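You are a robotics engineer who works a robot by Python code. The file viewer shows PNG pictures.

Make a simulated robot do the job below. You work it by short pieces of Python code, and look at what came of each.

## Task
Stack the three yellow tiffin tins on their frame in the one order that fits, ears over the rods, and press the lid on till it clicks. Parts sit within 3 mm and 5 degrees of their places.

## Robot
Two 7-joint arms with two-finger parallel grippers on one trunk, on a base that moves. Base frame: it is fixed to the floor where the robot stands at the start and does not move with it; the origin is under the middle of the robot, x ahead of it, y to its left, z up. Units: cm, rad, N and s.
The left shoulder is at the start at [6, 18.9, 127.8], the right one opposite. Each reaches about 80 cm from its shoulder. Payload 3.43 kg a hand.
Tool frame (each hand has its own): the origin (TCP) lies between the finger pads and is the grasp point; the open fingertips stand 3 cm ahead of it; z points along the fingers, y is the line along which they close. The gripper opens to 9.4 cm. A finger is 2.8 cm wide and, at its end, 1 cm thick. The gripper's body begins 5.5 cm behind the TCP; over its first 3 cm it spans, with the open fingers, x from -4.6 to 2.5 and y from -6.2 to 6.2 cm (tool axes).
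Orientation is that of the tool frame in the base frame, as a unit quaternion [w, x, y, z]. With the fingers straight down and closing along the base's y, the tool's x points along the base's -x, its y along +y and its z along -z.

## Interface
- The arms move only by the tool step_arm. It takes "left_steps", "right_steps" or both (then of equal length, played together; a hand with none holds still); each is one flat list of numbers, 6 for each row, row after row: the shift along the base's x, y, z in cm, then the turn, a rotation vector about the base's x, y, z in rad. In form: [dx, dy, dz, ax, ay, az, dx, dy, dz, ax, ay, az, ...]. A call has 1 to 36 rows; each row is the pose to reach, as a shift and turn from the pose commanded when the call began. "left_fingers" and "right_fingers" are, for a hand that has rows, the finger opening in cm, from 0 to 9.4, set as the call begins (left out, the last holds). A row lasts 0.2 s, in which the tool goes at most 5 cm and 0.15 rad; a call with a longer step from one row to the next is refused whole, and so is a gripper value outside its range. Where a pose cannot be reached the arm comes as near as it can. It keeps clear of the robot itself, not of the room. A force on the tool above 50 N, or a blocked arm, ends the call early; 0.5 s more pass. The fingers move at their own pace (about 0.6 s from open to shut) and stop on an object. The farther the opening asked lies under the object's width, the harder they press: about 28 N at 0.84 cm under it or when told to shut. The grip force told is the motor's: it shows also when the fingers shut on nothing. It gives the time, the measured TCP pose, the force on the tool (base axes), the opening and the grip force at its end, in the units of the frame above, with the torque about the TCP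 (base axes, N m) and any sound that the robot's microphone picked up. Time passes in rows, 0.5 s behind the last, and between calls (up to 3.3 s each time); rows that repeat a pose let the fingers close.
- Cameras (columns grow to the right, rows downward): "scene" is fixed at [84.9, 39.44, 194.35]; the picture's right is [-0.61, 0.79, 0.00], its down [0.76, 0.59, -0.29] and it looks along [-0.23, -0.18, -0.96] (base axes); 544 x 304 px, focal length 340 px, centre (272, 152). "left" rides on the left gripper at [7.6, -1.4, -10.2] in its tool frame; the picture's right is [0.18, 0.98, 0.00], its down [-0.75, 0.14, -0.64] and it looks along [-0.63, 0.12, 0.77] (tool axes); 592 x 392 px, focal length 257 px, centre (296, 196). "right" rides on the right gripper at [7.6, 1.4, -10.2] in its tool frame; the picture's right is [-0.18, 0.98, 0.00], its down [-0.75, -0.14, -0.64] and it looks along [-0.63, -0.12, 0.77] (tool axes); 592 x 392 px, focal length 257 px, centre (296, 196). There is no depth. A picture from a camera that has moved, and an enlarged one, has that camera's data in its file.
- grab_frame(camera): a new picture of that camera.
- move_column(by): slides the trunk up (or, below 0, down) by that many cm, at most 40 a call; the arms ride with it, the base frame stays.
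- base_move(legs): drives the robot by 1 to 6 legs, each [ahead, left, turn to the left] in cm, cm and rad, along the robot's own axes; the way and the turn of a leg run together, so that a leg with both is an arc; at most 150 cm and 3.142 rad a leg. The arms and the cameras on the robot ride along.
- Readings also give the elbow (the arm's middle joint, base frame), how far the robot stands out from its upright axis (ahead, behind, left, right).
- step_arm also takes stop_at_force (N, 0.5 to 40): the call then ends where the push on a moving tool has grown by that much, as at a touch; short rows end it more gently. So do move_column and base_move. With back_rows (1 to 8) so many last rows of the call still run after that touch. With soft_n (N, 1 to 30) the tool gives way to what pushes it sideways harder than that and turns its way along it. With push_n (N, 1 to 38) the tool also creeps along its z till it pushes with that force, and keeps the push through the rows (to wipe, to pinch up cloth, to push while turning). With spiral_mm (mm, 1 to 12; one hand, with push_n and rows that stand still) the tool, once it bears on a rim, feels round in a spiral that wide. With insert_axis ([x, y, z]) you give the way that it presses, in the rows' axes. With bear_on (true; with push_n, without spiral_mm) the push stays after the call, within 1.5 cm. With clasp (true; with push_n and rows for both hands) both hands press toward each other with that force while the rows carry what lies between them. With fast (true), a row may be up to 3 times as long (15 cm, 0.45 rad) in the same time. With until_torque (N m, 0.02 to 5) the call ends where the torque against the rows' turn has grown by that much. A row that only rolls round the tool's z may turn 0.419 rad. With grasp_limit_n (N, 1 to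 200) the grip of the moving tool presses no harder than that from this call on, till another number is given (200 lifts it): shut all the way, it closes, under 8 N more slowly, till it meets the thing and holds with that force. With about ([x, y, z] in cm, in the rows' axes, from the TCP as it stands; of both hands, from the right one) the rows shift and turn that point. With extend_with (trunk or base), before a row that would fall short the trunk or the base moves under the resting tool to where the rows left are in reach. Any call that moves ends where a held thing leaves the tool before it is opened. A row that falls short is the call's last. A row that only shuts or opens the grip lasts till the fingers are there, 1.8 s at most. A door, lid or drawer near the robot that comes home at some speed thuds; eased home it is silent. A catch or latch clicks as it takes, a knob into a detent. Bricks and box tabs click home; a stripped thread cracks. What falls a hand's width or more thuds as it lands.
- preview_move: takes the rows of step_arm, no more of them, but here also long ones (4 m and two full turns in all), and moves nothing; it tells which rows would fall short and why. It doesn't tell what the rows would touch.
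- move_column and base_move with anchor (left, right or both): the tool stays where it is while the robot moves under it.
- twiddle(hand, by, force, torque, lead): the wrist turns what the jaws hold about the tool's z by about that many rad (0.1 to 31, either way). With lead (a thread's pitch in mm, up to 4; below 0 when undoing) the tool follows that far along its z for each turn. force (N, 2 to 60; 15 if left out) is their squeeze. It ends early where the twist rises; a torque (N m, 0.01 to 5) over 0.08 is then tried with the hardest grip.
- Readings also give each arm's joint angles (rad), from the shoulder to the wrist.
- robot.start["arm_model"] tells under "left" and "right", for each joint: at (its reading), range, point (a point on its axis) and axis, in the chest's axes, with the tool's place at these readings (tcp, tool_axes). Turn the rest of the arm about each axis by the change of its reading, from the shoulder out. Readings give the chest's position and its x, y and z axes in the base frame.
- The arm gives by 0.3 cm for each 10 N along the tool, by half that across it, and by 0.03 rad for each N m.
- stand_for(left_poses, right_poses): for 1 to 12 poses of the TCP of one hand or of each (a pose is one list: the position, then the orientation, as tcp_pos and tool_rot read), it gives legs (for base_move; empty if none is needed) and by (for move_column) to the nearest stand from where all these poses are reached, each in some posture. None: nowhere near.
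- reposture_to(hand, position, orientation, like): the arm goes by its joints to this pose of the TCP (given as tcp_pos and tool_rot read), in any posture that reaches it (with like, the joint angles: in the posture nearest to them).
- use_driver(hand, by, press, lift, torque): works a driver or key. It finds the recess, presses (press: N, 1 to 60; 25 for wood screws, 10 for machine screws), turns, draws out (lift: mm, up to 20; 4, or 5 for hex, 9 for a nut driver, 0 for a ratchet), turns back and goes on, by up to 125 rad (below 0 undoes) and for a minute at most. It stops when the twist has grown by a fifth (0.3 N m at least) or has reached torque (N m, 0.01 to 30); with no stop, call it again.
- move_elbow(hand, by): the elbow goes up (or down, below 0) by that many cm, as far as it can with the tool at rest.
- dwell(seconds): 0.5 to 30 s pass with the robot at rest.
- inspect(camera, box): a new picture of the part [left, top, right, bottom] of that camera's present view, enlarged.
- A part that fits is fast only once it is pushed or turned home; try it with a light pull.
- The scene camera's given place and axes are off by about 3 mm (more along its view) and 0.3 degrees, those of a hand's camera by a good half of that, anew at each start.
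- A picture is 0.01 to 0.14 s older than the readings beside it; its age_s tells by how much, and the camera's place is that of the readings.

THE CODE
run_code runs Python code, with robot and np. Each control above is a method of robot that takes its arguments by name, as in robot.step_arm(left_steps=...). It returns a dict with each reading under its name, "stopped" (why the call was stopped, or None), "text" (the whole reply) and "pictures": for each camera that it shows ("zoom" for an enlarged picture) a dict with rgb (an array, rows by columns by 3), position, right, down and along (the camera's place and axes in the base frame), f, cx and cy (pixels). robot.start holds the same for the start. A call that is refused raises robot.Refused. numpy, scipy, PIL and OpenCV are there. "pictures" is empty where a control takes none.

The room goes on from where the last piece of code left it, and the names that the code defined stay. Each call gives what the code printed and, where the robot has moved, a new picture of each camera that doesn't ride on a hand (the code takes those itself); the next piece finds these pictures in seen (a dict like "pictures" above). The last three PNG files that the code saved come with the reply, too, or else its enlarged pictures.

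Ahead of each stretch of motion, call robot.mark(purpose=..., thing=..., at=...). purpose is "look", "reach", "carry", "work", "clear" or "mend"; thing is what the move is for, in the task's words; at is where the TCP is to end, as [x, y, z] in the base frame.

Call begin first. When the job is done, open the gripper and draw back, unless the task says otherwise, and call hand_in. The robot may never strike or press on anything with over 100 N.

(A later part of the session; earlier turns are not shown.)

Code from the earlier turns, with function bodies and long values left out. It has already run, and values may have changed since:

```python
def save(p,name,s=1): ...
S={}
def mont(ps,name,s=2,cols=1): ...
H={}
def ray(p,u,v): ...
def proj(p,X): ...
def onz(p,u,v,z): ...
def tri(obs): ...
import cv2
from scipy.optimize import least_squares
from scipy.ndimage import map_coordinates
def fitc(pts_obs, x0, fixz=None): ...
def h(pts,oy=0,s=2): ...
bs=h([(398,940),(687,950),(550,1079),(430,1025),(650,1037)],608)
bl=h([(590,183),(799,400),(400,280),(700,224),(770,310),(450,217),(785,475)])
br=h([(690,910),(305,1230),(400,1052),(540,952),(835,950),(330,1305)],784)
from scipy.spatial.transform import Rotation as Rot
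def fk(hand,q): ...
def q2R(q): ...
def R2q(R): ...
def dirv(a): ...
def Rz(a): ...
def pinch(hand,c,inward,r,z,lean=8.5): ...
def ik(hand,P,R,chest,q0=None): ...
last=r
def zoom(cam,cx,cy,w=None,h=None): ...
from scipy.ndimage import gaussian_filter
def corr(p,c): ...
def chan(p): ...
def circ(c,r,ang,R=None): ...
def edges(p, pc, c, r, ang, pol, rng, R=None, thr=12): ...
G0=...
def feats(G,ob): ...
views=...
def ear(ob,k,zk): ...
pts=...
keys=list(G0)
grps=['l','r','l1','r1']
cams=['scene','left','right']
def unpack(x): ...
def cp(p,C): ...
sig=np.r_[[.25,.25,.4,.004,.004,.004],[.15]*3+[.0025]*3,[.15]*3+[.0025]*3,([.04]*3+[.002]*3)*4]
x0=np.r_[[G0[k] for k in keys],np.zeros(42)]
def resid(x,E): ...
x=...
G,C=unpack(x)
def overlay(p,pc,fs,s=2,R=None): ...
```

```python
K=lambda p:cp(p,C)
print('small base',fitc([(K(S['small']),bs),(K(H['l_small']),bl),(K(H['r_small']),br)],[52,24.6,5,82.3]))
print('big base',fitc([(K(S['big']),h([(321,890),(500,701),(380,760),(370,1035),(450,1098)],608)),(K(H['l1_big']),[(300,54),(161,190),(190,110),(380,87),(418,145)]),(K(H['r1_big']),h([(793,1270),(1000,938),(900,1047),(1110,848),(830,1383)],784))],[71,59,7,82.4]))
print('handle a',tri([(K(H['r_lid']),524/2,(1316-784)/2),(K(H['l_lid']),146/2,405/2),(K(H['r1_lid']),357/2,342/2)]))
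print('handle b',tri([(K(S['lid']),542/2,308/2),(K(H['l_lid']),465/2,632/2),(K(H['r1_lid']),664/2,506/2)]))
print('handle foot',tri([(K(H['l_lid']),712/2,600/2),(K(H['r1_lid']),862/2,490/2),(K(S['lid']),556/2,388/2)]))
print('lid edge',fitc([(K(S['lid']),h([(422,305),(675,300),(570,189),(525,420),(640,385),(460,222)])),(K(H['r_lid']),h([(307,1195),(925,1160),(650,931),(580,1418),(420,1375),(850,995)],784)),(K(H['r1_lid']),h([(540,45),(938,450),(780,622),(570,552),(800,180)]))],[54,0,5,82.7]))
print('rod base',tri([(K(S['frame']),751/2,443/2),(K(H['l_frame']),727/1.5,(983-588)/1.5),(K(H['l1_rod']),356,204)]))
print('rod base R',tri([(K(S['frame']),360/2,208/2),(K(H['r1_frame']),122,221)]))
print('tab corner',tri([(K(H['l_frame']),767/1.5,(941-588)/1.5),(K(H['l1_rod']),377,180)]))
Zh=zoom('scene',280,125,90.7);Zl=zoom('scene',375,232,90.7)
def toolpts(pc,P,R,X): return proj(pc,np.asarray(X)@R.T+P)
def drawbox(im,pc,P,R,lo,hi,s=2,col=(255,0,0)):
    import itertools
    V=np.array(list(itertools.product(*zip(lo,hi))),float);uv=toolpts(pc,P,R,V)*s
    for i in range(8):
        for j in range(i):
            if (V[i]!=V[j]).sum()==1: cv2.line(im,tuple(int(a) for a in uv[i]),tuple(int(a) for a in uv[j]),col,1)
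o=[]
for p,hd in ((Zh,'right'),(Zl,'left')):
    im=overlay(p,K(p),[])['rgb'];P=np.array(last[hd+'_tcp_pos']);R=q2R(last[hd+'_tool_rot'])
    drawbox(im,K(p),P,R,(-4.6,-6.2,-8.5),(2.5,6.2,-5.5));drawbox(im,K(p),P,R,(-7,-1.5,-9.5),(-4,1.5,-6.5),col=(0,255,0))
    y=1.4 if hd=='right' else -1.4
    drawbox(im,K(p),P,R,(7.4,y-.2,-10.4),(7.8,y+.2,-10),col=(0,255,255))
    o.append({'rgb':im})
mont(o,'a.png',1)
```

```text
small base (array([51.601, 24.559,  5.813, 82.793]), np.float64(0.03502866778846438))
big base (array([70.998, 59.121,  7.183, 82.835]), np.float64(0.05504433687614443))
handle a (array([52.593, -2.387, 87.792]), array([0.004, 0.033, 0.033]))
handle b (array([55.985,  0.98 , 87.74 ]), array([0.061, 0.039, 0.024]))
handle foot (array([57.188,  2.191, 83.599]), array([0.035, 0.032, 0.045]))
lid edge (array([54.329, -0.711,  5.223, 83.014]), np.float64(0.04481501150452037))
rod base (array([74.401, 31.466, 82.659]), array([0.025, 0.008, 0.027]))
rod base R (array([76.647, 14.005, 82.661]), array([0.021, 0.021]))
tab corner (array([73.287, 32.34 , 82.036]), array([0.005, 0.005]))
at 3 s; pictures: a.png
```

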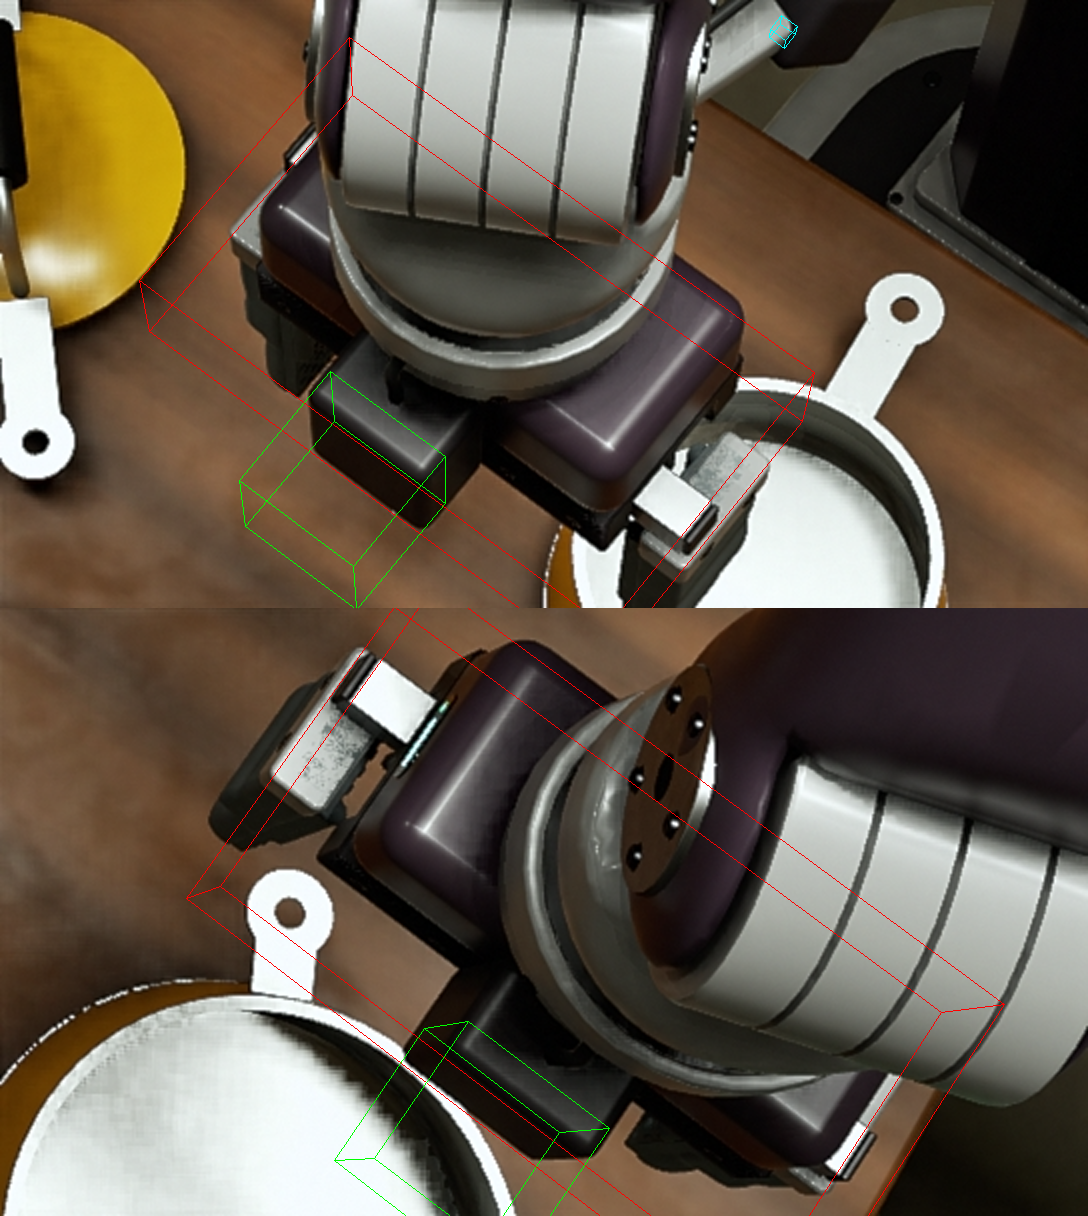

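```python
Zv=np.array([0,0,1.])
def pose(hd): return np.array(last[hd+'_tcp_pos'],float),q2R(last[hd+'_tool_rot'])
def ss(t): t=np.clip(t,0,1); return t*t*(3-2*t)
def bez(Ps,s):
    Ps=[np.array(p,float) for p in Ps]
    while len(Ps)>1: Ps=[a*(1-s)+b*s for a,b in zip(Ps[:-1],Ps[1:])]
    return Ps[0]
def traj(P0,R0,ctrl,R1,n,rot=(0,1),ease=ss):
    rv=Rot.from_matrix(R1@R0.T).as_rotvec();out=[]
    for i in range(1,n+1):
        t=i/n;u=np.clip((t-rot[0])/(rot[1]-rot[0]),0,1)
        out.append((bez([P0]+list(ctrl),ease(t)),Rot.from_rotvec(rv*(0.6*ss(u)+0.4*u)).as_matrix()@R0))
    return out
def rows(hd,T):
    P0,R0=pose(hd);o=[];pp,Rp=P0,R0;mx=[0,0]
    for P,R in T:
        o+=list(P-P0)+list(Rot.from_matrix(R@R0.T).as_rotvec())
        mx=[max(mx[0],np.linalg.norm(P-pp)),max(mx[1],Rot.from_matrix(R@Rp.T).magnitude())];pp,Rp=P,R
    print(hd,len(T),'rows, max step %.2f cm %.3f rad'%tuple(mx))
    return [round(float(v),4) for v in o]
def brief(r):
    print('t',r['time_s'],'stopped',r['stopped'])
    skip=('joint','elbow','trunk','robot x','stands','chest','time_s')
    print('\n'.join(l for l in r['text'].split('\n') if not any(k in l[:22] for k in skip)))
def go(left=None,right=None,**kw):
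    global last
    a={}
    if left is not None: a['left_steps']=rows('left',left)
    if right is not None: a['right_steps']=rows('right',right)
    r=robot.step_arm(**a,**kw);last=r;brief(r);return r
def prev(left=None,right=None):
    a={}
    if left is not None: a['left_steps']=rows('left',left)
    if right is not None: a['right_steps']=rows('right',right)
    t=robot.preview_move(**a)['text'];print(t);return t
def at(P): return [round(float(x),1) for x in P]
def ctr(ob): return np.array([G[ob+'_x'],G[ob+'_y']])
LEAN=8.2
Pb,Rb=pinch('left',ctr('big'),G['big_w']+90,G['big_r']-0.23,87.3,LEAN)
Pm,Rm=pinch('right',ctr('mid'),G['mid_w']-90,G['mid_r']-0.24,87.3,LEAN)
P0,R0=pose('left');TL=traj(P0,R0,[Pb-Rb[:,2]*16,Pb-Rb[:,2]*9,Pb],Rb,14,rot=(0,.6))
P0,R0=pose('right');Pw=Pm-Rm[:,2]*9;TR=traj(P0,R0,[P0+[3,-10,0],Pw-Rm[:,2]*7,Pw],Rm,14)
for (a,_),(b,_) in zip(TL,TR): print(a,b)
t=prev(TL,TR)
```

```text
[ 65.762  55.407 109.48 ] [ 58.877  20.301 106.538]
[ 66.617  55.419 108.665] [ 59.318  19.054 106.509]
[ 67.803  55.418 107.405] [ 60.143  17.103 106.397]
[ 69.109  55.384 105.777] [ 61.414  14.576 106.138]
[ 70.36   55.301 103.851] [ 63.114  11.653 105.669]
[ 71.436  55.161 101.698] [ 65.125   8.566 104.951]
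[72.279 54.967 99.388] [ 67.244   5.577 103.972]
[72.89  54.728 97.001] [ 69.228   2.937 102.758]
[73.304 54.463 94.628] [ 70.858   0.842 101.372]
[73.575 54.194 92.378] [71.993 -0.611 99.914]
[73.754 53.945 90.375] [72.614 -1.446 98.515]
[73.873 53.741 88.762] [72.824 -1.797 97.327]
[73.947 53.605 87.688] [72.815 -1.872 96.509]
[73.974 53.556 87.3  ] [72.781 -1.868 96.208]
left 14 rows, max step 2.48 cm 0.079 rad
right 14 rows, max step 3.79 cm 0.119 rad
every row is in reach
at 3 s; pictures: scene
```

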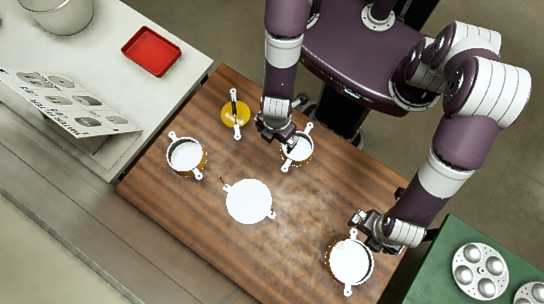

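```python
robot.mark(purpose='reach',thing='largest yellow tiffin tin',at=at(Pb))
r=go(TL,TR,left_fingers=3.4,right_fingers=3.4)
def grab(cam):
    p=robot.grab_frame(camera=cam)['pictures'][cam];p['cam']=cam;return p
print(Pb,pose('left')[0],np.degrees(Rot.from_matrix(pose('left')[1]@Rb.T).as_rotvec()))
print(Pw,pose('right')[0],np.degrees(Rot.from_matrix(pose('right')[1]@Rm.T).as_rotvec()))
L2=grab('left');R2=grab('right');ST2=r
mont([overlay(L2,K(L2),feats(G,'big'))],'l.png',1);mont([overlay(R2,K(R2),feats(G,'mid'))],'r.png',1)
```

```text
left 14 rows, max step 2.48 cm 0.079 rad
right 14 rows, max step 3.79 cm 0.119 rad
t 6.7 stopped None
left_tcp_pos: [73.87, 53.35, 87.47]
left_tool_rot: [0.018, -0.241, 0.968, -0.071]
left_contact_force: [-1.3, -1.2, 4.5]
left_moment: [-0.07, -0.01, 0.08]
left_finger_gap: 3.49
left_gripper_force: 1.6
right_tcp_pos: [72.73, -2.03, 96.26]
right_tool_rot: [-0.042, -0.593, 0.802, 0.058]
right_contact_force: [0.4, 0.6, 1.3]
right_moment: [-0.02, -0.01, 0.02]
right_finger_gap: 3.42
right_gripper_force: 0.1
[73.974 53.556 87.3  ] [73.87 53.35 87.47] [-0.159 -0.125 -0.036]
[72.781 -1.868 96.208] [72.73 -2.03 96.26] [ 0.081 -0.012 -0.038]
at 7 s; pictures: scene, l.png, r.png
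```

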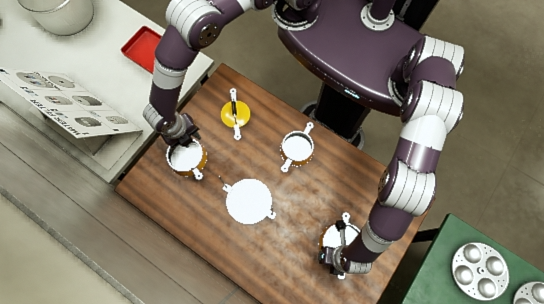

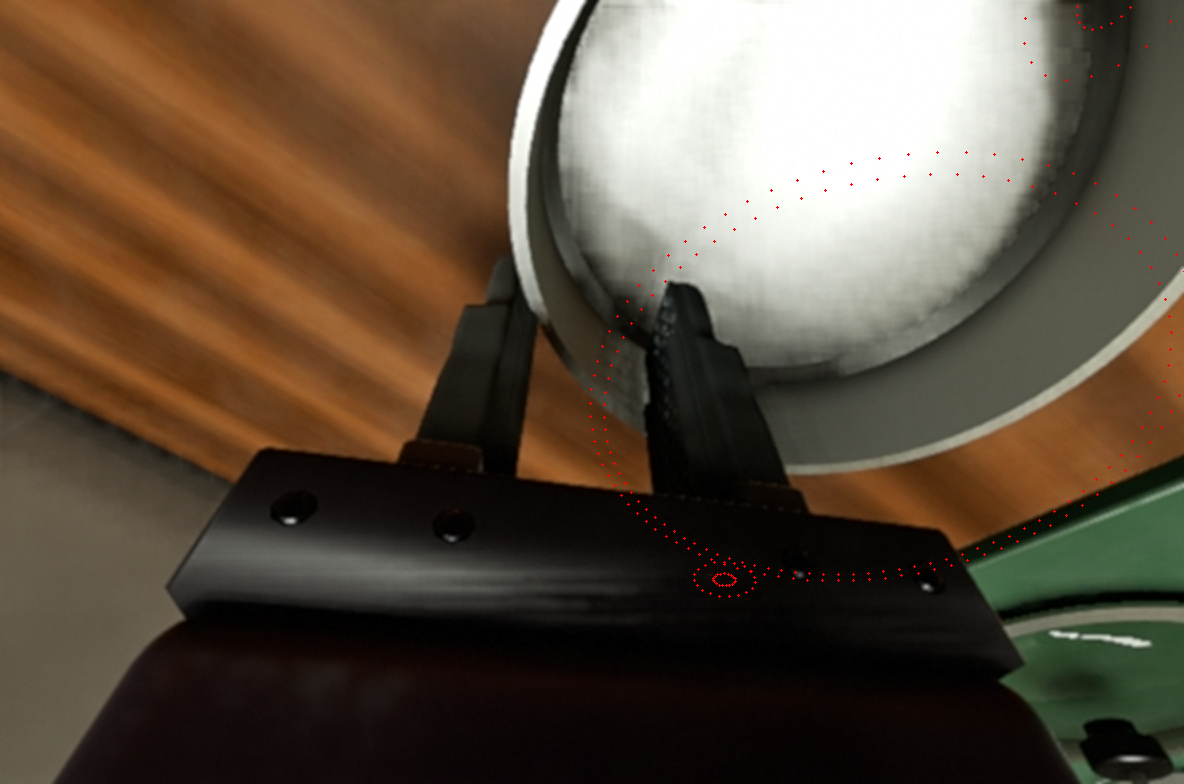

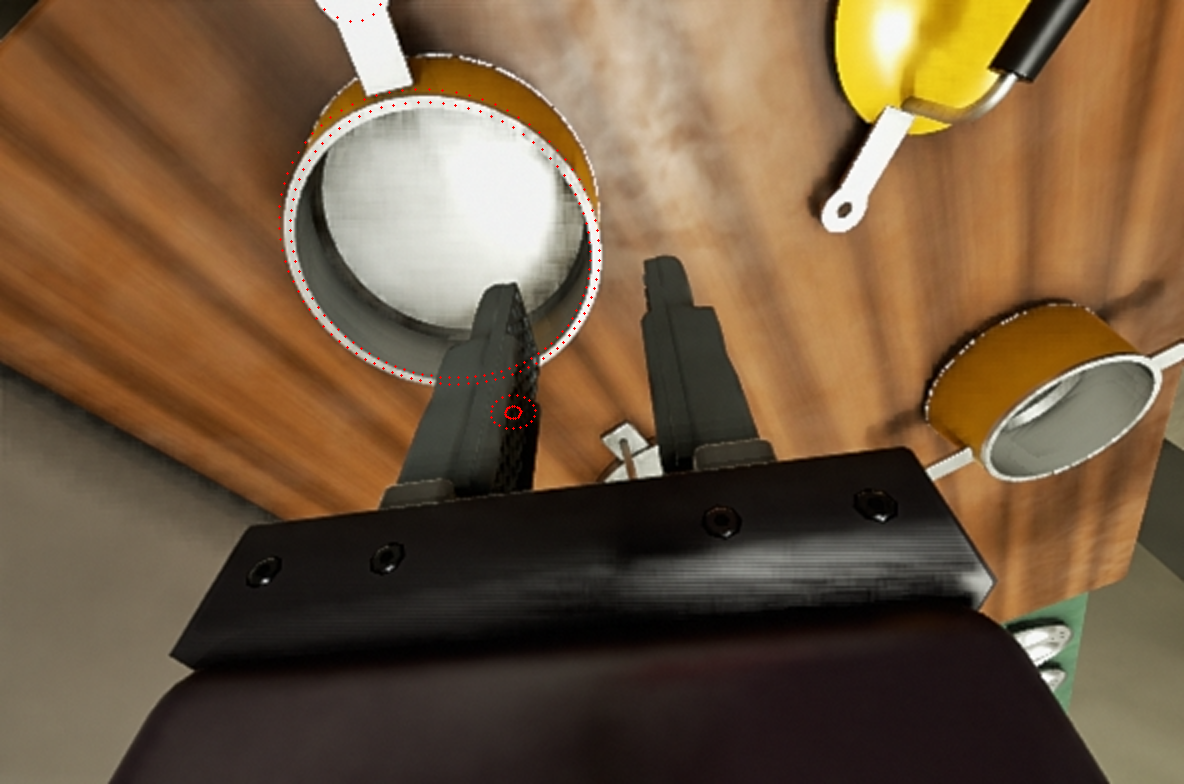

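```python
print(r['text'])
Z1=zoom('scene',342,245,136)
mont([overlay(Z1,K(Z1),feats(G,'big'))],'a.png',1)
Z2=zoom('left',320,165,180)
mont([Z2],'b.png',2)
```

```text
time_s: 6.7
left_tcp_pos: [73.87, 53.35, 87.47]
left_tool_rot: [0.018, -0.241, 0.968, -0.071]
left_contact_force: [-1.3, -1.2, 4.5]
left_moment: [-0.07, -0.01, 0.08]
left_finger_gap: 3.49
left_gripper_force: 1.6
left_joint angles: [0.311, 1.171, 0.342, 1.223, 0.377, 0.405, -0.168]
left_elbow: [59.23, 51.91, 131.5]
right_tcp_pos: [72.73, -2.03, 96.26]
right_tool_rot: [-0.042, -0.593, 0.802, 0.058]
right_contact_force: [0.4, 0.6, 1.3]
right_moment: [-0.02, -0.01, 0.02]
right_finger_gap: 3.42
right_gripper_force: 0.1
right_joint angles: [0.166, 0.963, 0.314, 1.321, 0.031, 0.682, -1.468]
right_elbow: [58.79, -0.02, 137.98]
left joints allow a turn about the tool's z of: [2.967, -3.142]
right joints allow a turn about the tool's z of: [4.363, -1.396]
trunk travel left (down, up): [-85.0, 14.0]
robot x, y, heading: [24.05, 23.59, -0.002]
stands out: [56.6, 25.3, 37.9, 35.8]
chest position: [24.19, 23.66, 127.72]
chest axes: [[1.0, -0.003, -0.0019], [0.003, 1.0, 0.0003], [0.0019, -0.0003, 1.0]]
at 7 s; pictures: a.png, b.png
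```

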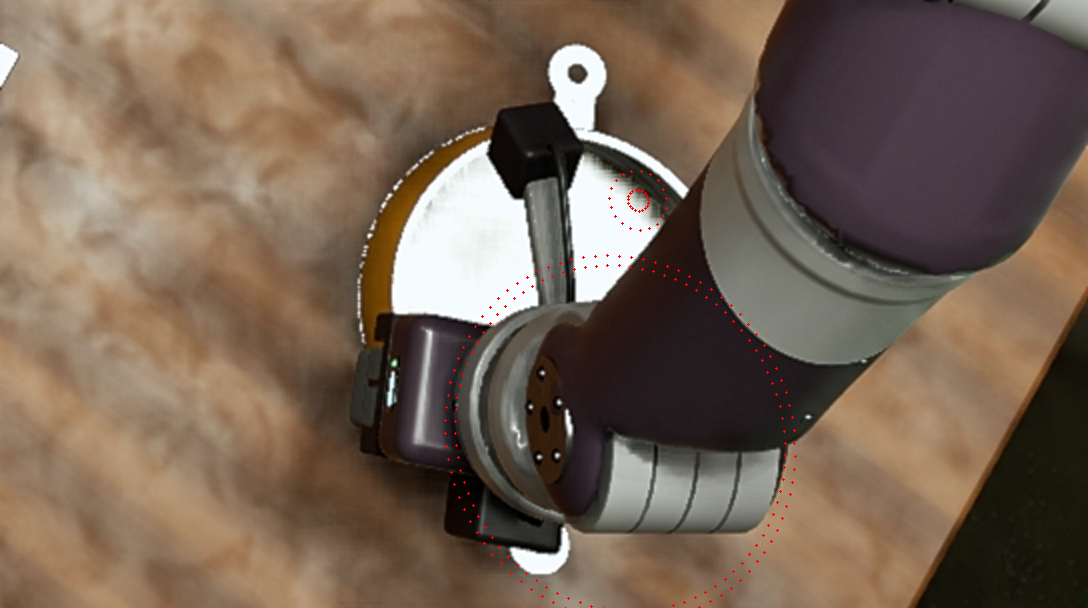

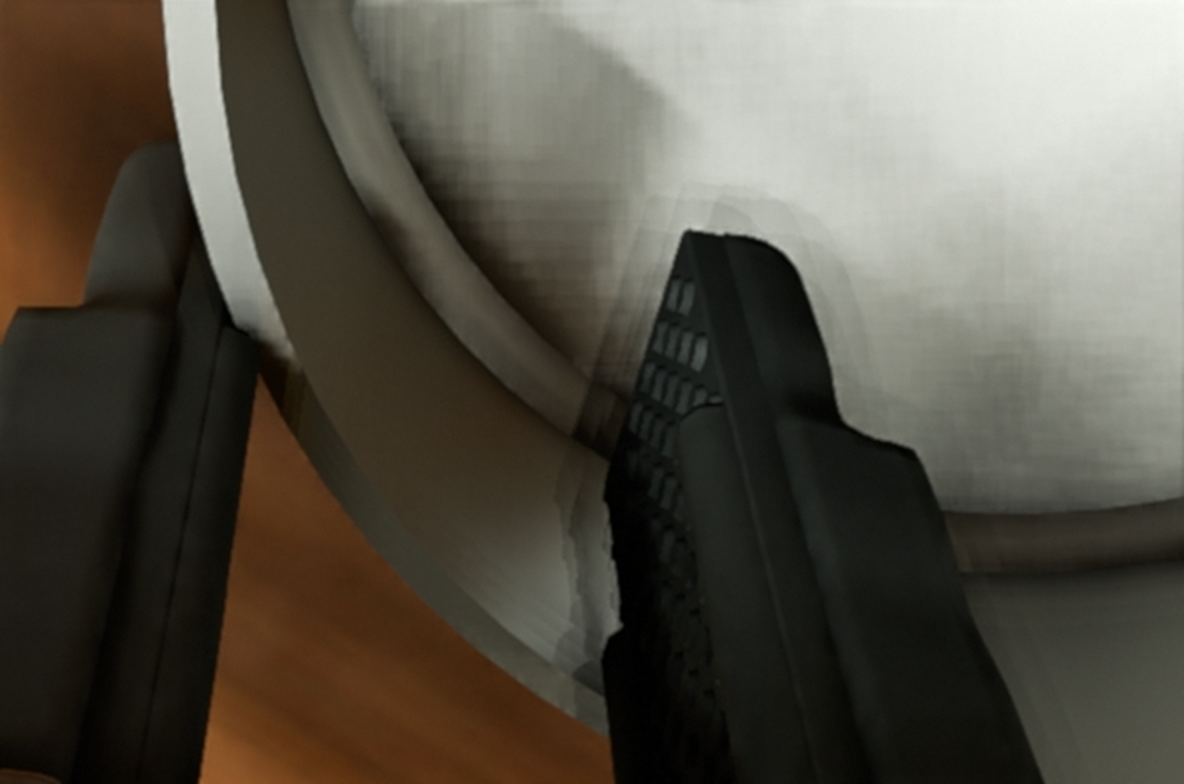

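```python
# part frame: origin on the axis at the ears' top face, x along the ears
def pfeats(ob):
    full=np.linspace(0,2*np.pi,120,endpoint=False);f=[]
    if ob!='lid':
        dz=G['zr']-G['ze']
        f+=[(Zv*dz,G[ob+'_r'],full,1),(Zv*dz,G[ob+'_r']-G['t'],full,-1)]
    for k in (0,180):
        e=dirv(k)*G['a']
        f+=[(e,G['ring'],np.radians(k+np.linspace(-120,120,30)),1),(e,G['hole'],full[::8],-1)]
    return f
def wfeats(ob,P,R): return [(P+R@c,r,a,pol) for c,r,a,pol in pfeats(ob)]
def fitpart(ob,pics,P,R,rngs=(10,6,3,2),prior=(1,1,1,.1,.1,.1),thr=25,verbose=True,masks=None):
    P0,R0=P.copy(),R.copy();x=np.zeros(6);pcs=[K(p) for p in pics]
    un=lambda x:(P0+x[:3],Rot.from_rotvec(x[3:]).as_matrix()@R0)
    for rng in rngs:
        P,R=un(x)
        E=[[edges(p,pc,c,rr,a,pol,rng,R,thr) for c,rr,a,pol in wfeats(ob,P,R)] for p,pc in zip(pics,pcs)]
        def res(x):
            P,R=un(x);r=[x/np.array(prior)]
            for pc,es in zip(pcs,E):
                for (c,rr,_,_),e in zip(wfeats(ob,P,R),es):
                    if len(e): r.append(((proj(pc,circ(c,rr,e[:,0],R))-e[:,1:3])*e[:,3:5]).sum(1))
            return np.concatenate(r)
        s=least_squares(res,x,loss='cauchy',f_scale=max(rng/4,.5),x_scale=[1,1,1,.1,.1,.1]);x=s.x
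    P,R=un(x)
    if verbose: print(ob,'P',P,'yaw/pitch/roll',Rot.from_matrix(R).as_euler('ZYX',degrees=True),'n',[[len(e) for e in es] for es in E],'med',round(float(np.median(abs(s.fun))),2))
    return P,R
def show(ob,pics,P,R,name,s=1,cols=1):
    ims=[overlay(p,K(p),wfeats(ob,P,R),R=R) for p in pics]
    W=max(i['rgb'].shape[1] for i in ims)
    ims=[np.pad(i['rgb'],((0,0),(0,W-i['rgb'].shape[1]),(0,0))) for i in ims]
    save({'rgb':np.vstack(ims)},name,s)
a=onz(K(Z1),577/2,73/2,G['ze']);b=onz(K(Z1),539/2,543/2,G['ze']);print(a,b,np.linalg.norm(a-b))
Pt,Rt=fitpart('big',[Z1,L2],(a+b)/2,Rz(np.degrees(np.arctan2(*(b-a)[1::-1]))))
print('shift',Pt[:2]-ctr('big'))
show('big',[Z1,L2],Pt,Rt,'a.png')
P,R=pose('left');print('centre in tool',R.T@(Pt-P))
sn=grab('scene')
Zs={n:zoom('scene',x,y,126) for n,(x,y) in dict(lid=(235,114),small=(297,147),mid=(186,156),frame=(248,199)).items()}
mont([overlay(Zs[n],K(Zs[n]),feats(G,n)) for n in Zs],'b.png',.8,2)
```

```text
[60.652 50.347 86.503] [75.946 59.066 86.503] 17.604494023581985
big P [68.298 54.739 86.5  ] yaw/pitch/roll [29.624 -0.32   0.817] n [[38, 18, 24, 4, 30, 15], [43, 33, 0, 0, 0, 0]] med 0.16
shift [-2.713 -4.389]
centre in tool [4.271 3.94  0.396]
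at 7 s; pictures: a.png, b.png
```

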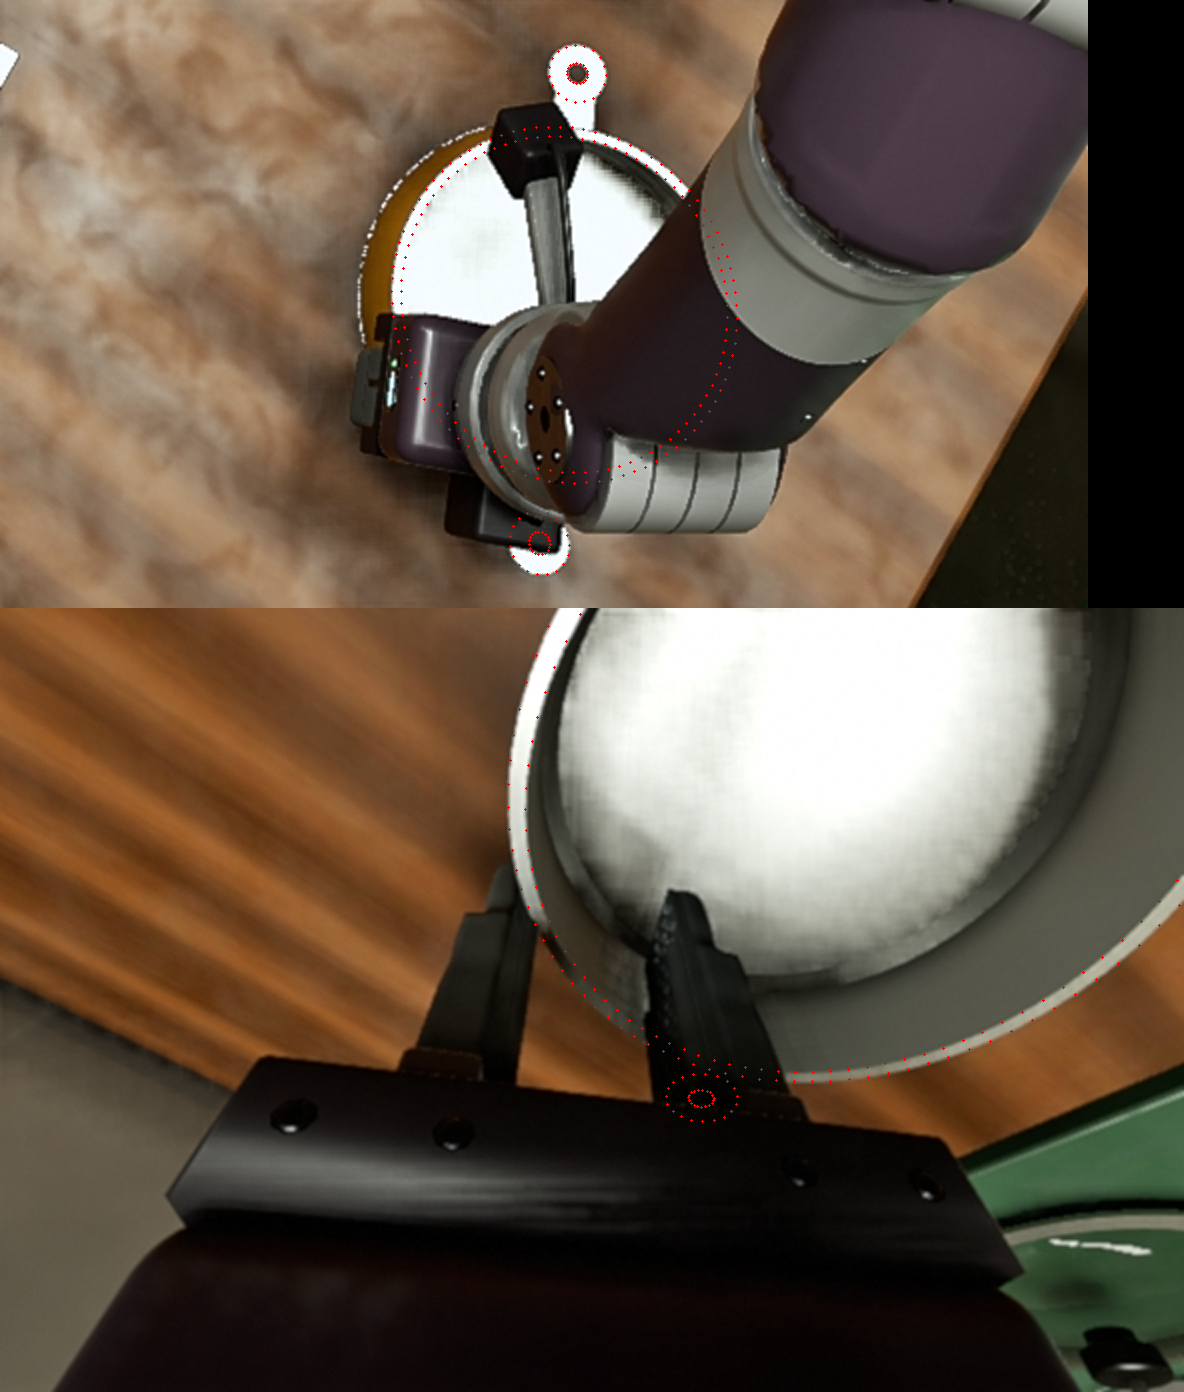

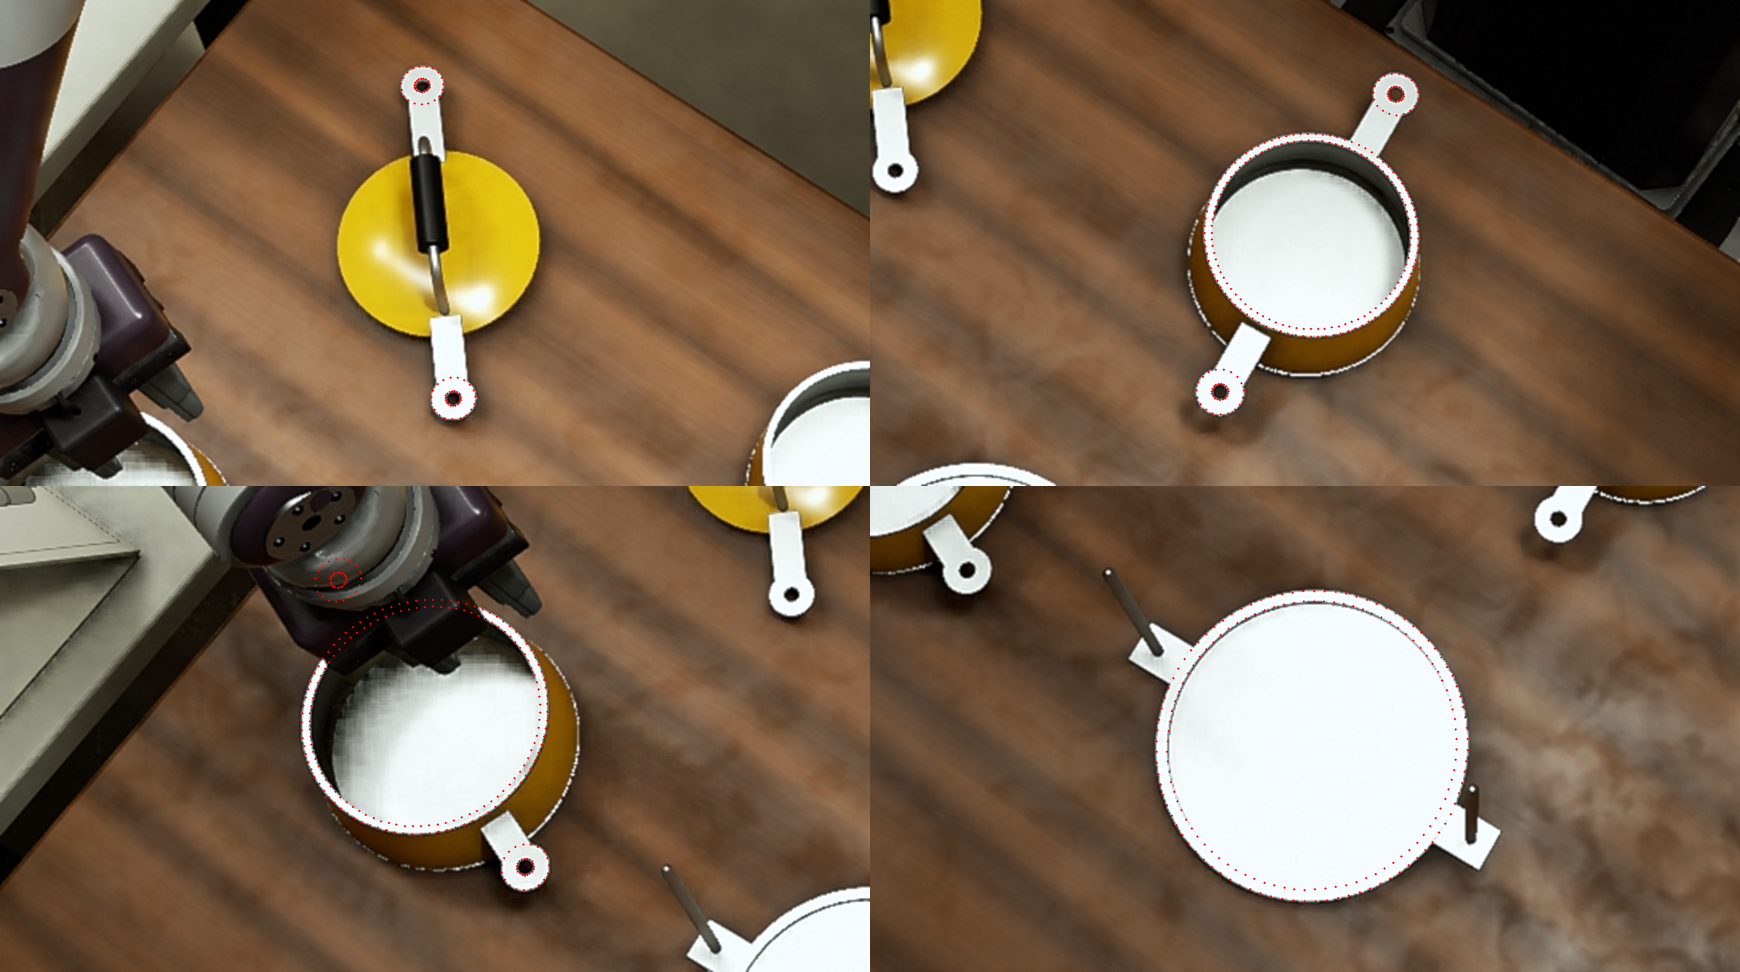

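```python
H['r2_mid']=zoom('right',222,100,300);H['r2_lid']=zoom('right',470,65,196);H['r2_small']=zoom('right',515,195,150)
for k in ('r2_mid','r2_lid','r2_small'): H[k]['grp']='r2'
views+=[(H['r2_mid'],'mid'),(H['r2_lid'],'lid'),(H['r2_small'],'small')]
def addgrp(g):
    global x,x0,sig
    grps.append(g);x=np.r_[x,np.zeros(6)];x0=np.r_[x0,np.zeros(6)];sig=np.r_[sig,[.04]*3+[.002]*3]
def BA(rngs=(6,4,3)):
    global x,G,C
    for rng in rngs:
        G,C=unpack(x)
        E=[[edges(p,cp(p,C),c,rr,a,pol,rng,thr=20) for c,rr,a,pol in feats(G,ob)] for p,ob in views]
        s=least_squares(resid,x,args=(E,),loss='soft_l1',f_scale=1.0,x_scale='jac');x=s.x
    print(len(s.fun),np.median(abs(s.fun)))
    G,C=unpack(x);print({k:round(float(v),3) for k,v in G.items()})
    for k in C: print(k,C[k][:3],np.degrees(C[k][3:]))
addgrp('r2');BA()
Pt,Rt=fitpart('big',[Z1,L2],Pt,Rt)
```

```text
1736 0.16835729116144527
{'a': 8.793, 'ze': 86.562, 'zr': 87.559, 't': 0.359, 'ring': 1.113, 'hole': 0.395, 'zle': 83.563, 'zf': 83.164, 'rfo': 7.409, 'rfi': 6.884, 'ztip': 99.525, 'small_x': 51.464, 'small_y': 24.644, 'small_w': 7.777, 'small_r': 5.139, 'mid_x': 76.783, 'mid_y': -3.021, 'mid_w': 72.977, 'mid_r': 5.838, 'big_x': 70.884, 'big_y': 59.212, 'big_w': 27.993, 'big_r': 6.537, 'lid_x': 54.217, 'lid_y': -0.601, 'lid_w': 45.044, 'frame_x': 75.367, 'frame_y': 22.838, 'frame_w': 97.301}
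scene [ 0.074 -0.042 -0.45 ] [ 0.18   0.078 -0.219]
left [-0.043 -0.028  0.081] [ 0.043 -0.039  0.005]
right [ 0.157 -0.17  -0.275] [-0.011  0.031 -0.024]
l [-0.002 -0.005  0.029] [ 0.001  0.049 -0.011]
r [ 0.01  -0.022  0.024] [-0.008  0.022 -0.013]
l1 [-0.001  0.003 -0.021] [ 0.026 -0.087  0.014]
r1 [ 0.002  0.029 -0.039] [-0.    -0.052  0.033]
r2 [-0.005 -0.013 -0.002] [ 0.001  0.05  -0.035]
big P [68.176 54.804 86.574] yaw/pitch/roll [29.694  0.124  0.242] n [[38, 19, 24, 4, 30, 15], [44, 34, 0, 0, 0, 0]] med 0.15
at 7 s; pictures: 049_zoom.png, 050_zoom.png, 051_zoom.png
```

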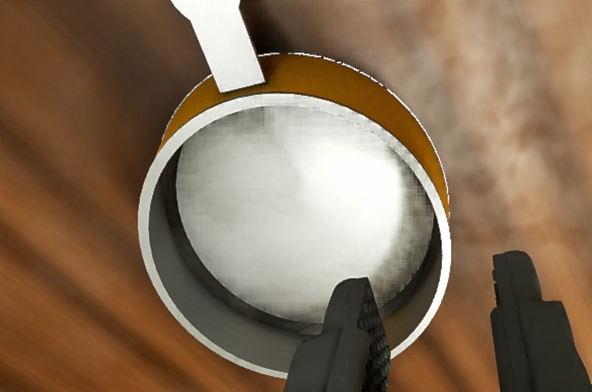

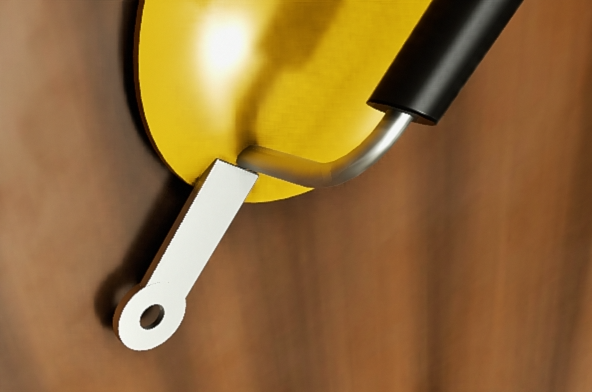

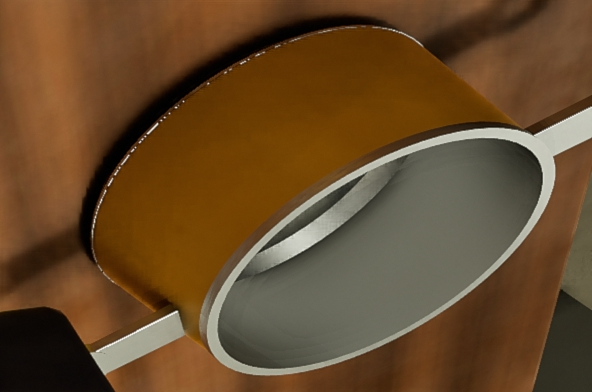

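```python
wb=Rot.from_matrix(Rt).as_euler('ZYX',degrees=True)[0]
Pb,Rb=pinch('left',Pt[:2],wb+90,G['big_r']-0.23,87.47,LEAN)
P0,R0=pose('left');d=P0-Pt;r0=np.hypot(*d[:2]);a0=np.degrees(np.arctan2(d[1],d[0]));a1=wb-90;r1=G['big_r']-0.23
T=traj(P0,R0,[Pb],Rb,6);TL=[]
for i,(P,R) in enumerate(T):
    s=ss((i+1)/6)**1.3;Q=Pt+dirv(a0+(a1-a0)*s)*(r0+(r1-r0)*s);Q[2]=P[2];TL.append((Q,R))
robot.mark(purpose='mend',thing='largest yellow tiffin tin',at=at(Pb))
r=go(TL,left_fingers=4.8)
L3=grab('left');Z1=zoom('scene',338,240,136)
Pt,Rt=fitpart('big',[Z1,L3],Pt,Rt)
P,R=pose('left');print('centre in tool',R.T@(Pt-P),'wanted',Rb.T@(Pt-Pb))
show('big',[Z1,L3],Pt,Rt,'a.png')
```

```text
left 6 rows, max step 1.33 cm 0.006 rad
t 8.9 stopped None
left_tcp_pos: [71.27, 49.35, 87.46]
left_tool_rot: [0.019, -0.256, 0.964, -0.069]
left_contact_force: [-0.9, -0.2, -0.4]
left_moment: [-0.01, 0.04, 0.02]
left_finger_gap: 4.79
left_gripper_force: 0.0
right_tcp_pos: [72.83, -1.89, 96.39]
right_tool_rot: [-0.042, -0.593, 0.802, 0.058]
right_contact_force: [0.1, 0.8, 0.5]
right_moment: [0.01, 0.05, -0.02]
right_finger_gap: 3.42
right_gripper_force: 0.0
big P [68.185 54.819 86.585] yaw/pitch/roll [29.585  0.169 -0.253] n [[63, 36, 18, 15, 30, 15], [62, 42, 0, 0, 6, 5]] med 0.17
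centre in tool [-0.034  6.339 -0.03 ] wanted [-0.015  6.377 -0.025]
at 9 s; pictures: scene, a.png
```

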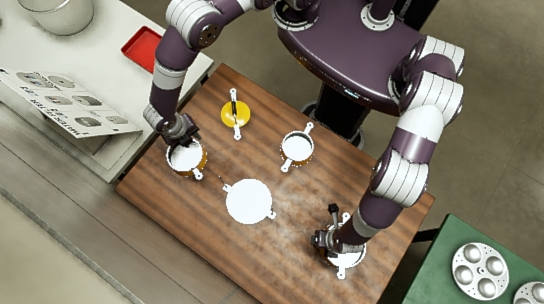

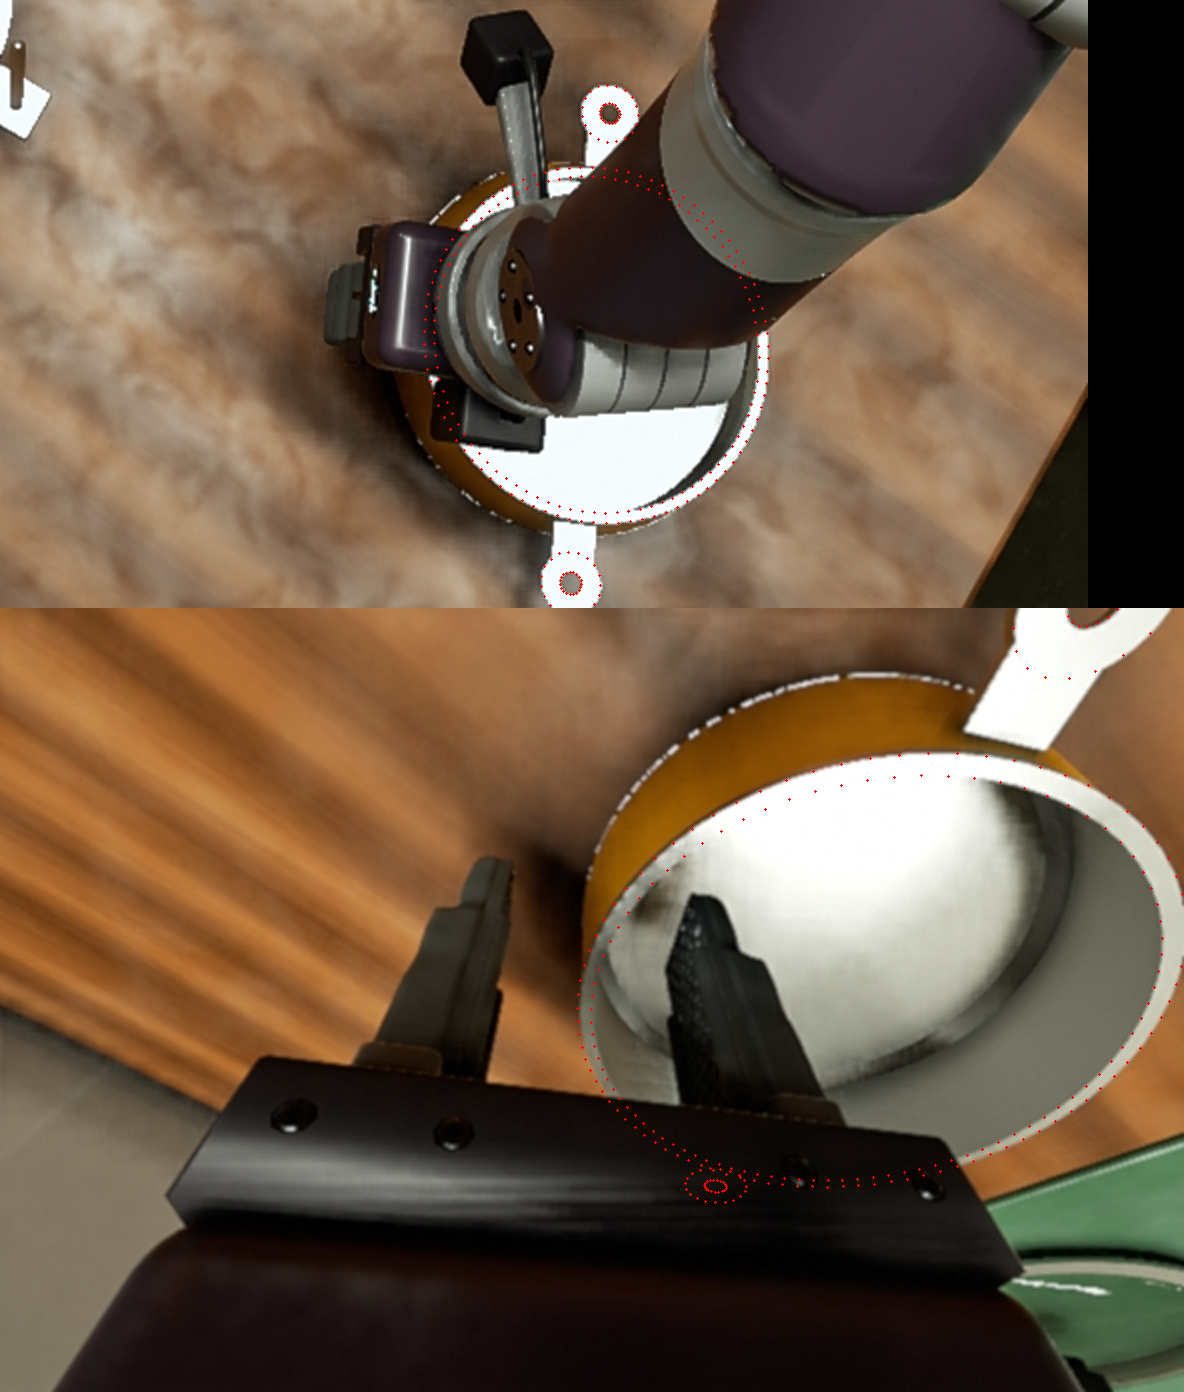

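```python
robot.mark(purpose='reach',thing='largest yellow tiffin tin',at=at(pose('left')[0]))
r=go([pose('left')],left_fingers=0)
L4=grab('left');Z1=zoom('scene',338,242,136)
Pt,Rt=fitpart('big',[Z1,L4],Pt,Rt)
P,R=pose('left');rel=(R.T@(Pt-P),R.T@Rt);print('centre in tool',rel[0])
show('big',[Z1,L4],Pt,Rt,'a.png')
```

```text
left 1 rows, max step 0.00 cm 0.000 rad
t 9.7 stopped None
left_tcp_pos: [71.28, 49.32, 87.46]
left_tool_rot: [0.018, -0.257, 0.964, -0.068]
left_contact_force: [-0.1, 1.2, 0.0]
left_mean force: [0.33, -0.16, -0.17]
left_moment: [0.02, 0.02, 0.03]
left_finger_gap: 0.66
left_gripper_force: 28.0
right_tcp_pos: [72.83, -1.88, 96.39]
right_tool_rot: [-0.042, -0.593, 0.802, 0.058]
right_contact_force: [0.1, -0.3, -0.1]
right_mean force: [-0.03, -0.07, -0.08]
right_moment: [-0.02, 0.0, 0.03]
right_finger_gap: 3.42
right_gripper_force: 0.1
big P [68.225 54.77  86.562] yaw/pitch/roll [29.732  0.12  -0.333] n [[65, 39, 30, 15, 30, 15], [60, 41, 0, 0, 6, 4]] med 0.2
centre in tool [-0.063  6.311  0.012]
at 10 s; pictures: scene, a.png
```

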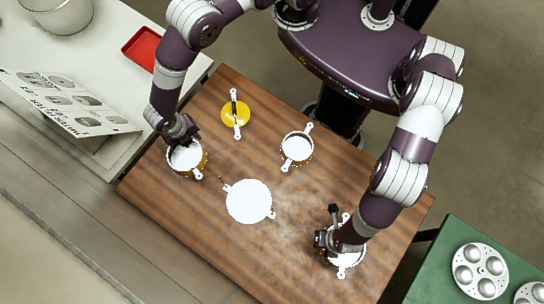

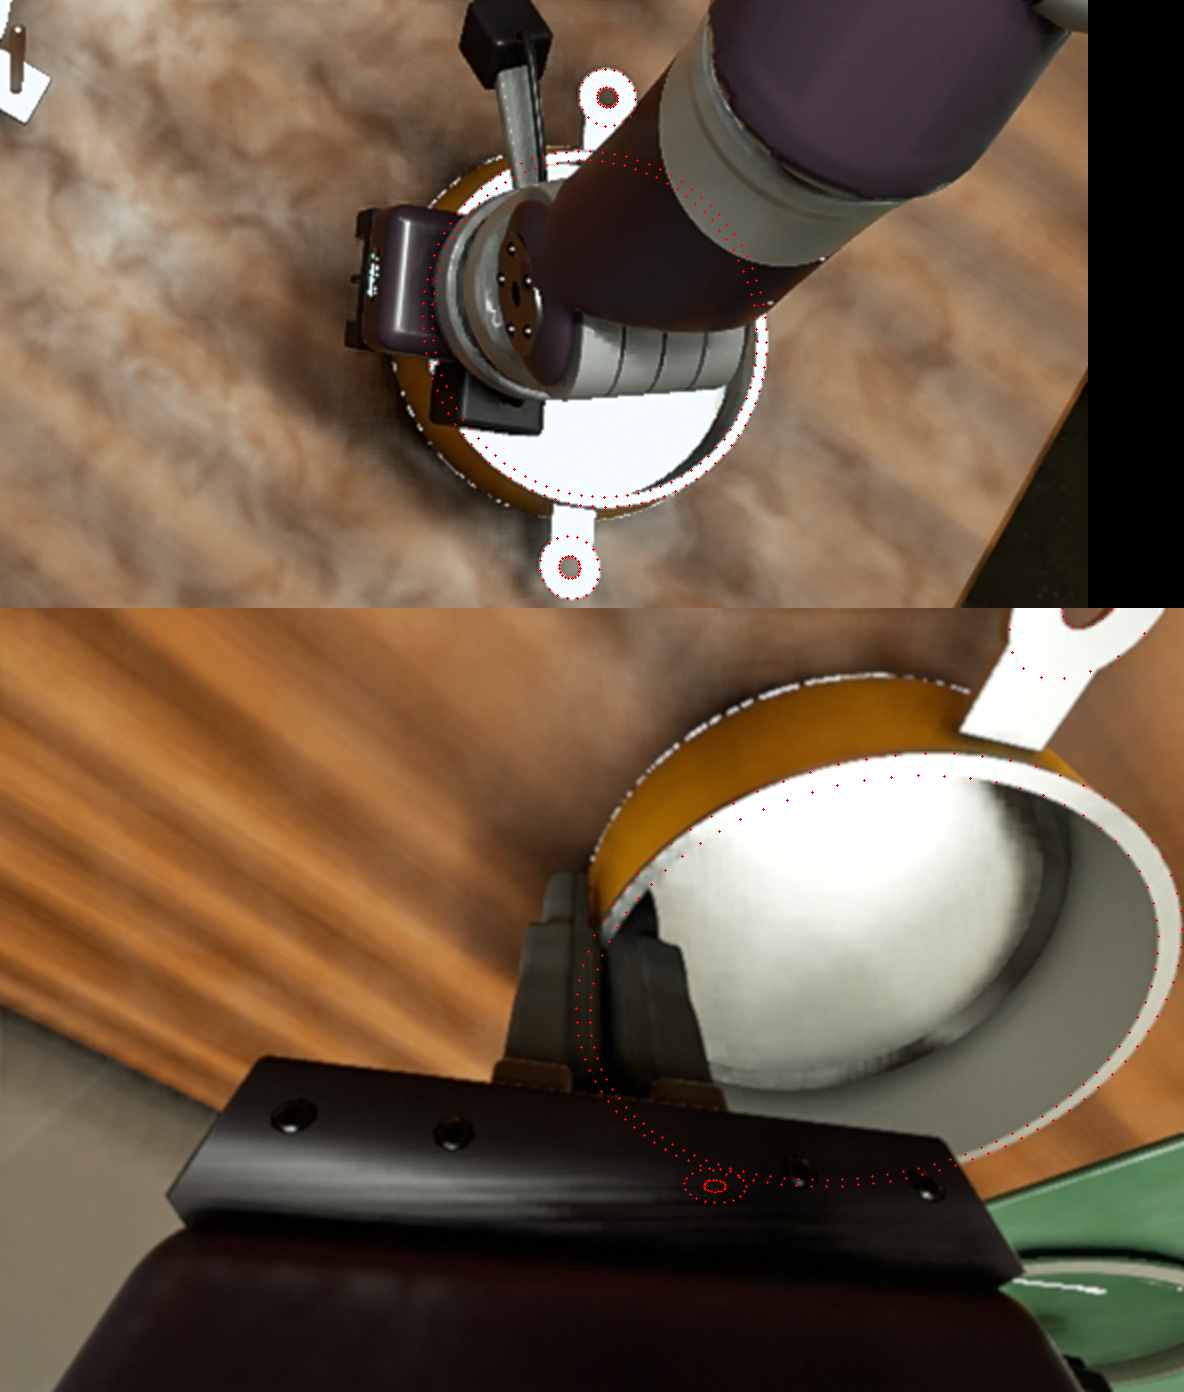

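```python
def rods(): return [np.array([G['frame_x'],G['frame_y'],G['ztip']])+dirv(G['frame_w']+k)*G['a'] for k in (0,180)]
def tcp_for(Pp,Rp,rel):
    R=Rp@rel[1].T;return Pp-R@rel[0],R
def clear(TP,rb,depth):
    # least clearance of the hanging body to the rods while it is lower than the tips (+0.8)
    m=99
    for (Pa,_),(Pc,_) in zip(TP[:-1],TP[1:]):
        for s in np.linspace(0,1,6):
            P=Pa*(1-s)+Pc*s
            for t in rods():
                dh=np.hypot(*(P-t)[:2])-rb;dz=P[2]-depth-t[2]
                m=min(m,max(dh,dz))
    return m
Fc=np.array([G['frame_x'],G['frame_y'],0])
Pe=Fc+Zv*101.0;Re=Rz(G['frame_w']-180)
TP=traj(Pt,Rt,[Pt+Zv*17,Pt+[0,-8,24],Fc+[-1,2,111],Fc+Zv*110,Fc+Zv*107,Pe],Re,26,rot=(.1,.8))
print(clear(TP,7.25,4.5))
for P,R in TP: print(P,round(Rot.from_matrix(R).as_euler('ZYX',degrees=True)[0],1))
TL=[tcp_for(P,R,rel) for P,R in TP]
t=prev(TL)
```

```text
1.3261857436021245
[68.225 54.767 87.001] 29.7
[68.225 54.735 88.238] 29.7
[68.23  54.602 90.122] 28.6
[68.252 54.261 92.471] 25.1
[68.314 53.587 95.089] 20.6
[68.449 52.459 97.786] 15.1
[ 68.691  50.786 100.395] 8.9
[ 69.068  48.538 102.777] 2.1
[ 69.589  45.759 104.833] -5.2
[ 70.244  42.573 106.501] -12.9
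[ 70.999  39.165 107.755] -20.9
[ 71.804  35.757 108.597] -28.9
[ 72.599  32.564 109.053] -36.9
[ 73.332  29.764 109.16 ] -44.7
[ 73.96   27.471 108.965] -52.2
[ 74.459  25.724 108.513] -59.2
[ 74.826  24.495 107.853] -65.7
[ 75.073  23.701 107.03 ] -71.5
[ 75.224  23.239 106.092] -76.4
[ 75.307  22.999 105.09 ] -80.3
[ 75.346  22.891 104.078] -82.7
[ 75.361  22.851 103.116] -82.7
[ 75.366  22.84  102.267] -82.7
[ 75.367  22.838 101.594] -82.7
[ 75.367  22.838 101.155] -82.7
[ 75.367  22.838 101.   ] -82.7
left 26 rows, max step 3.48 cm 0.140 rad
every row is in reach
at 10 s; pictures: scene
```

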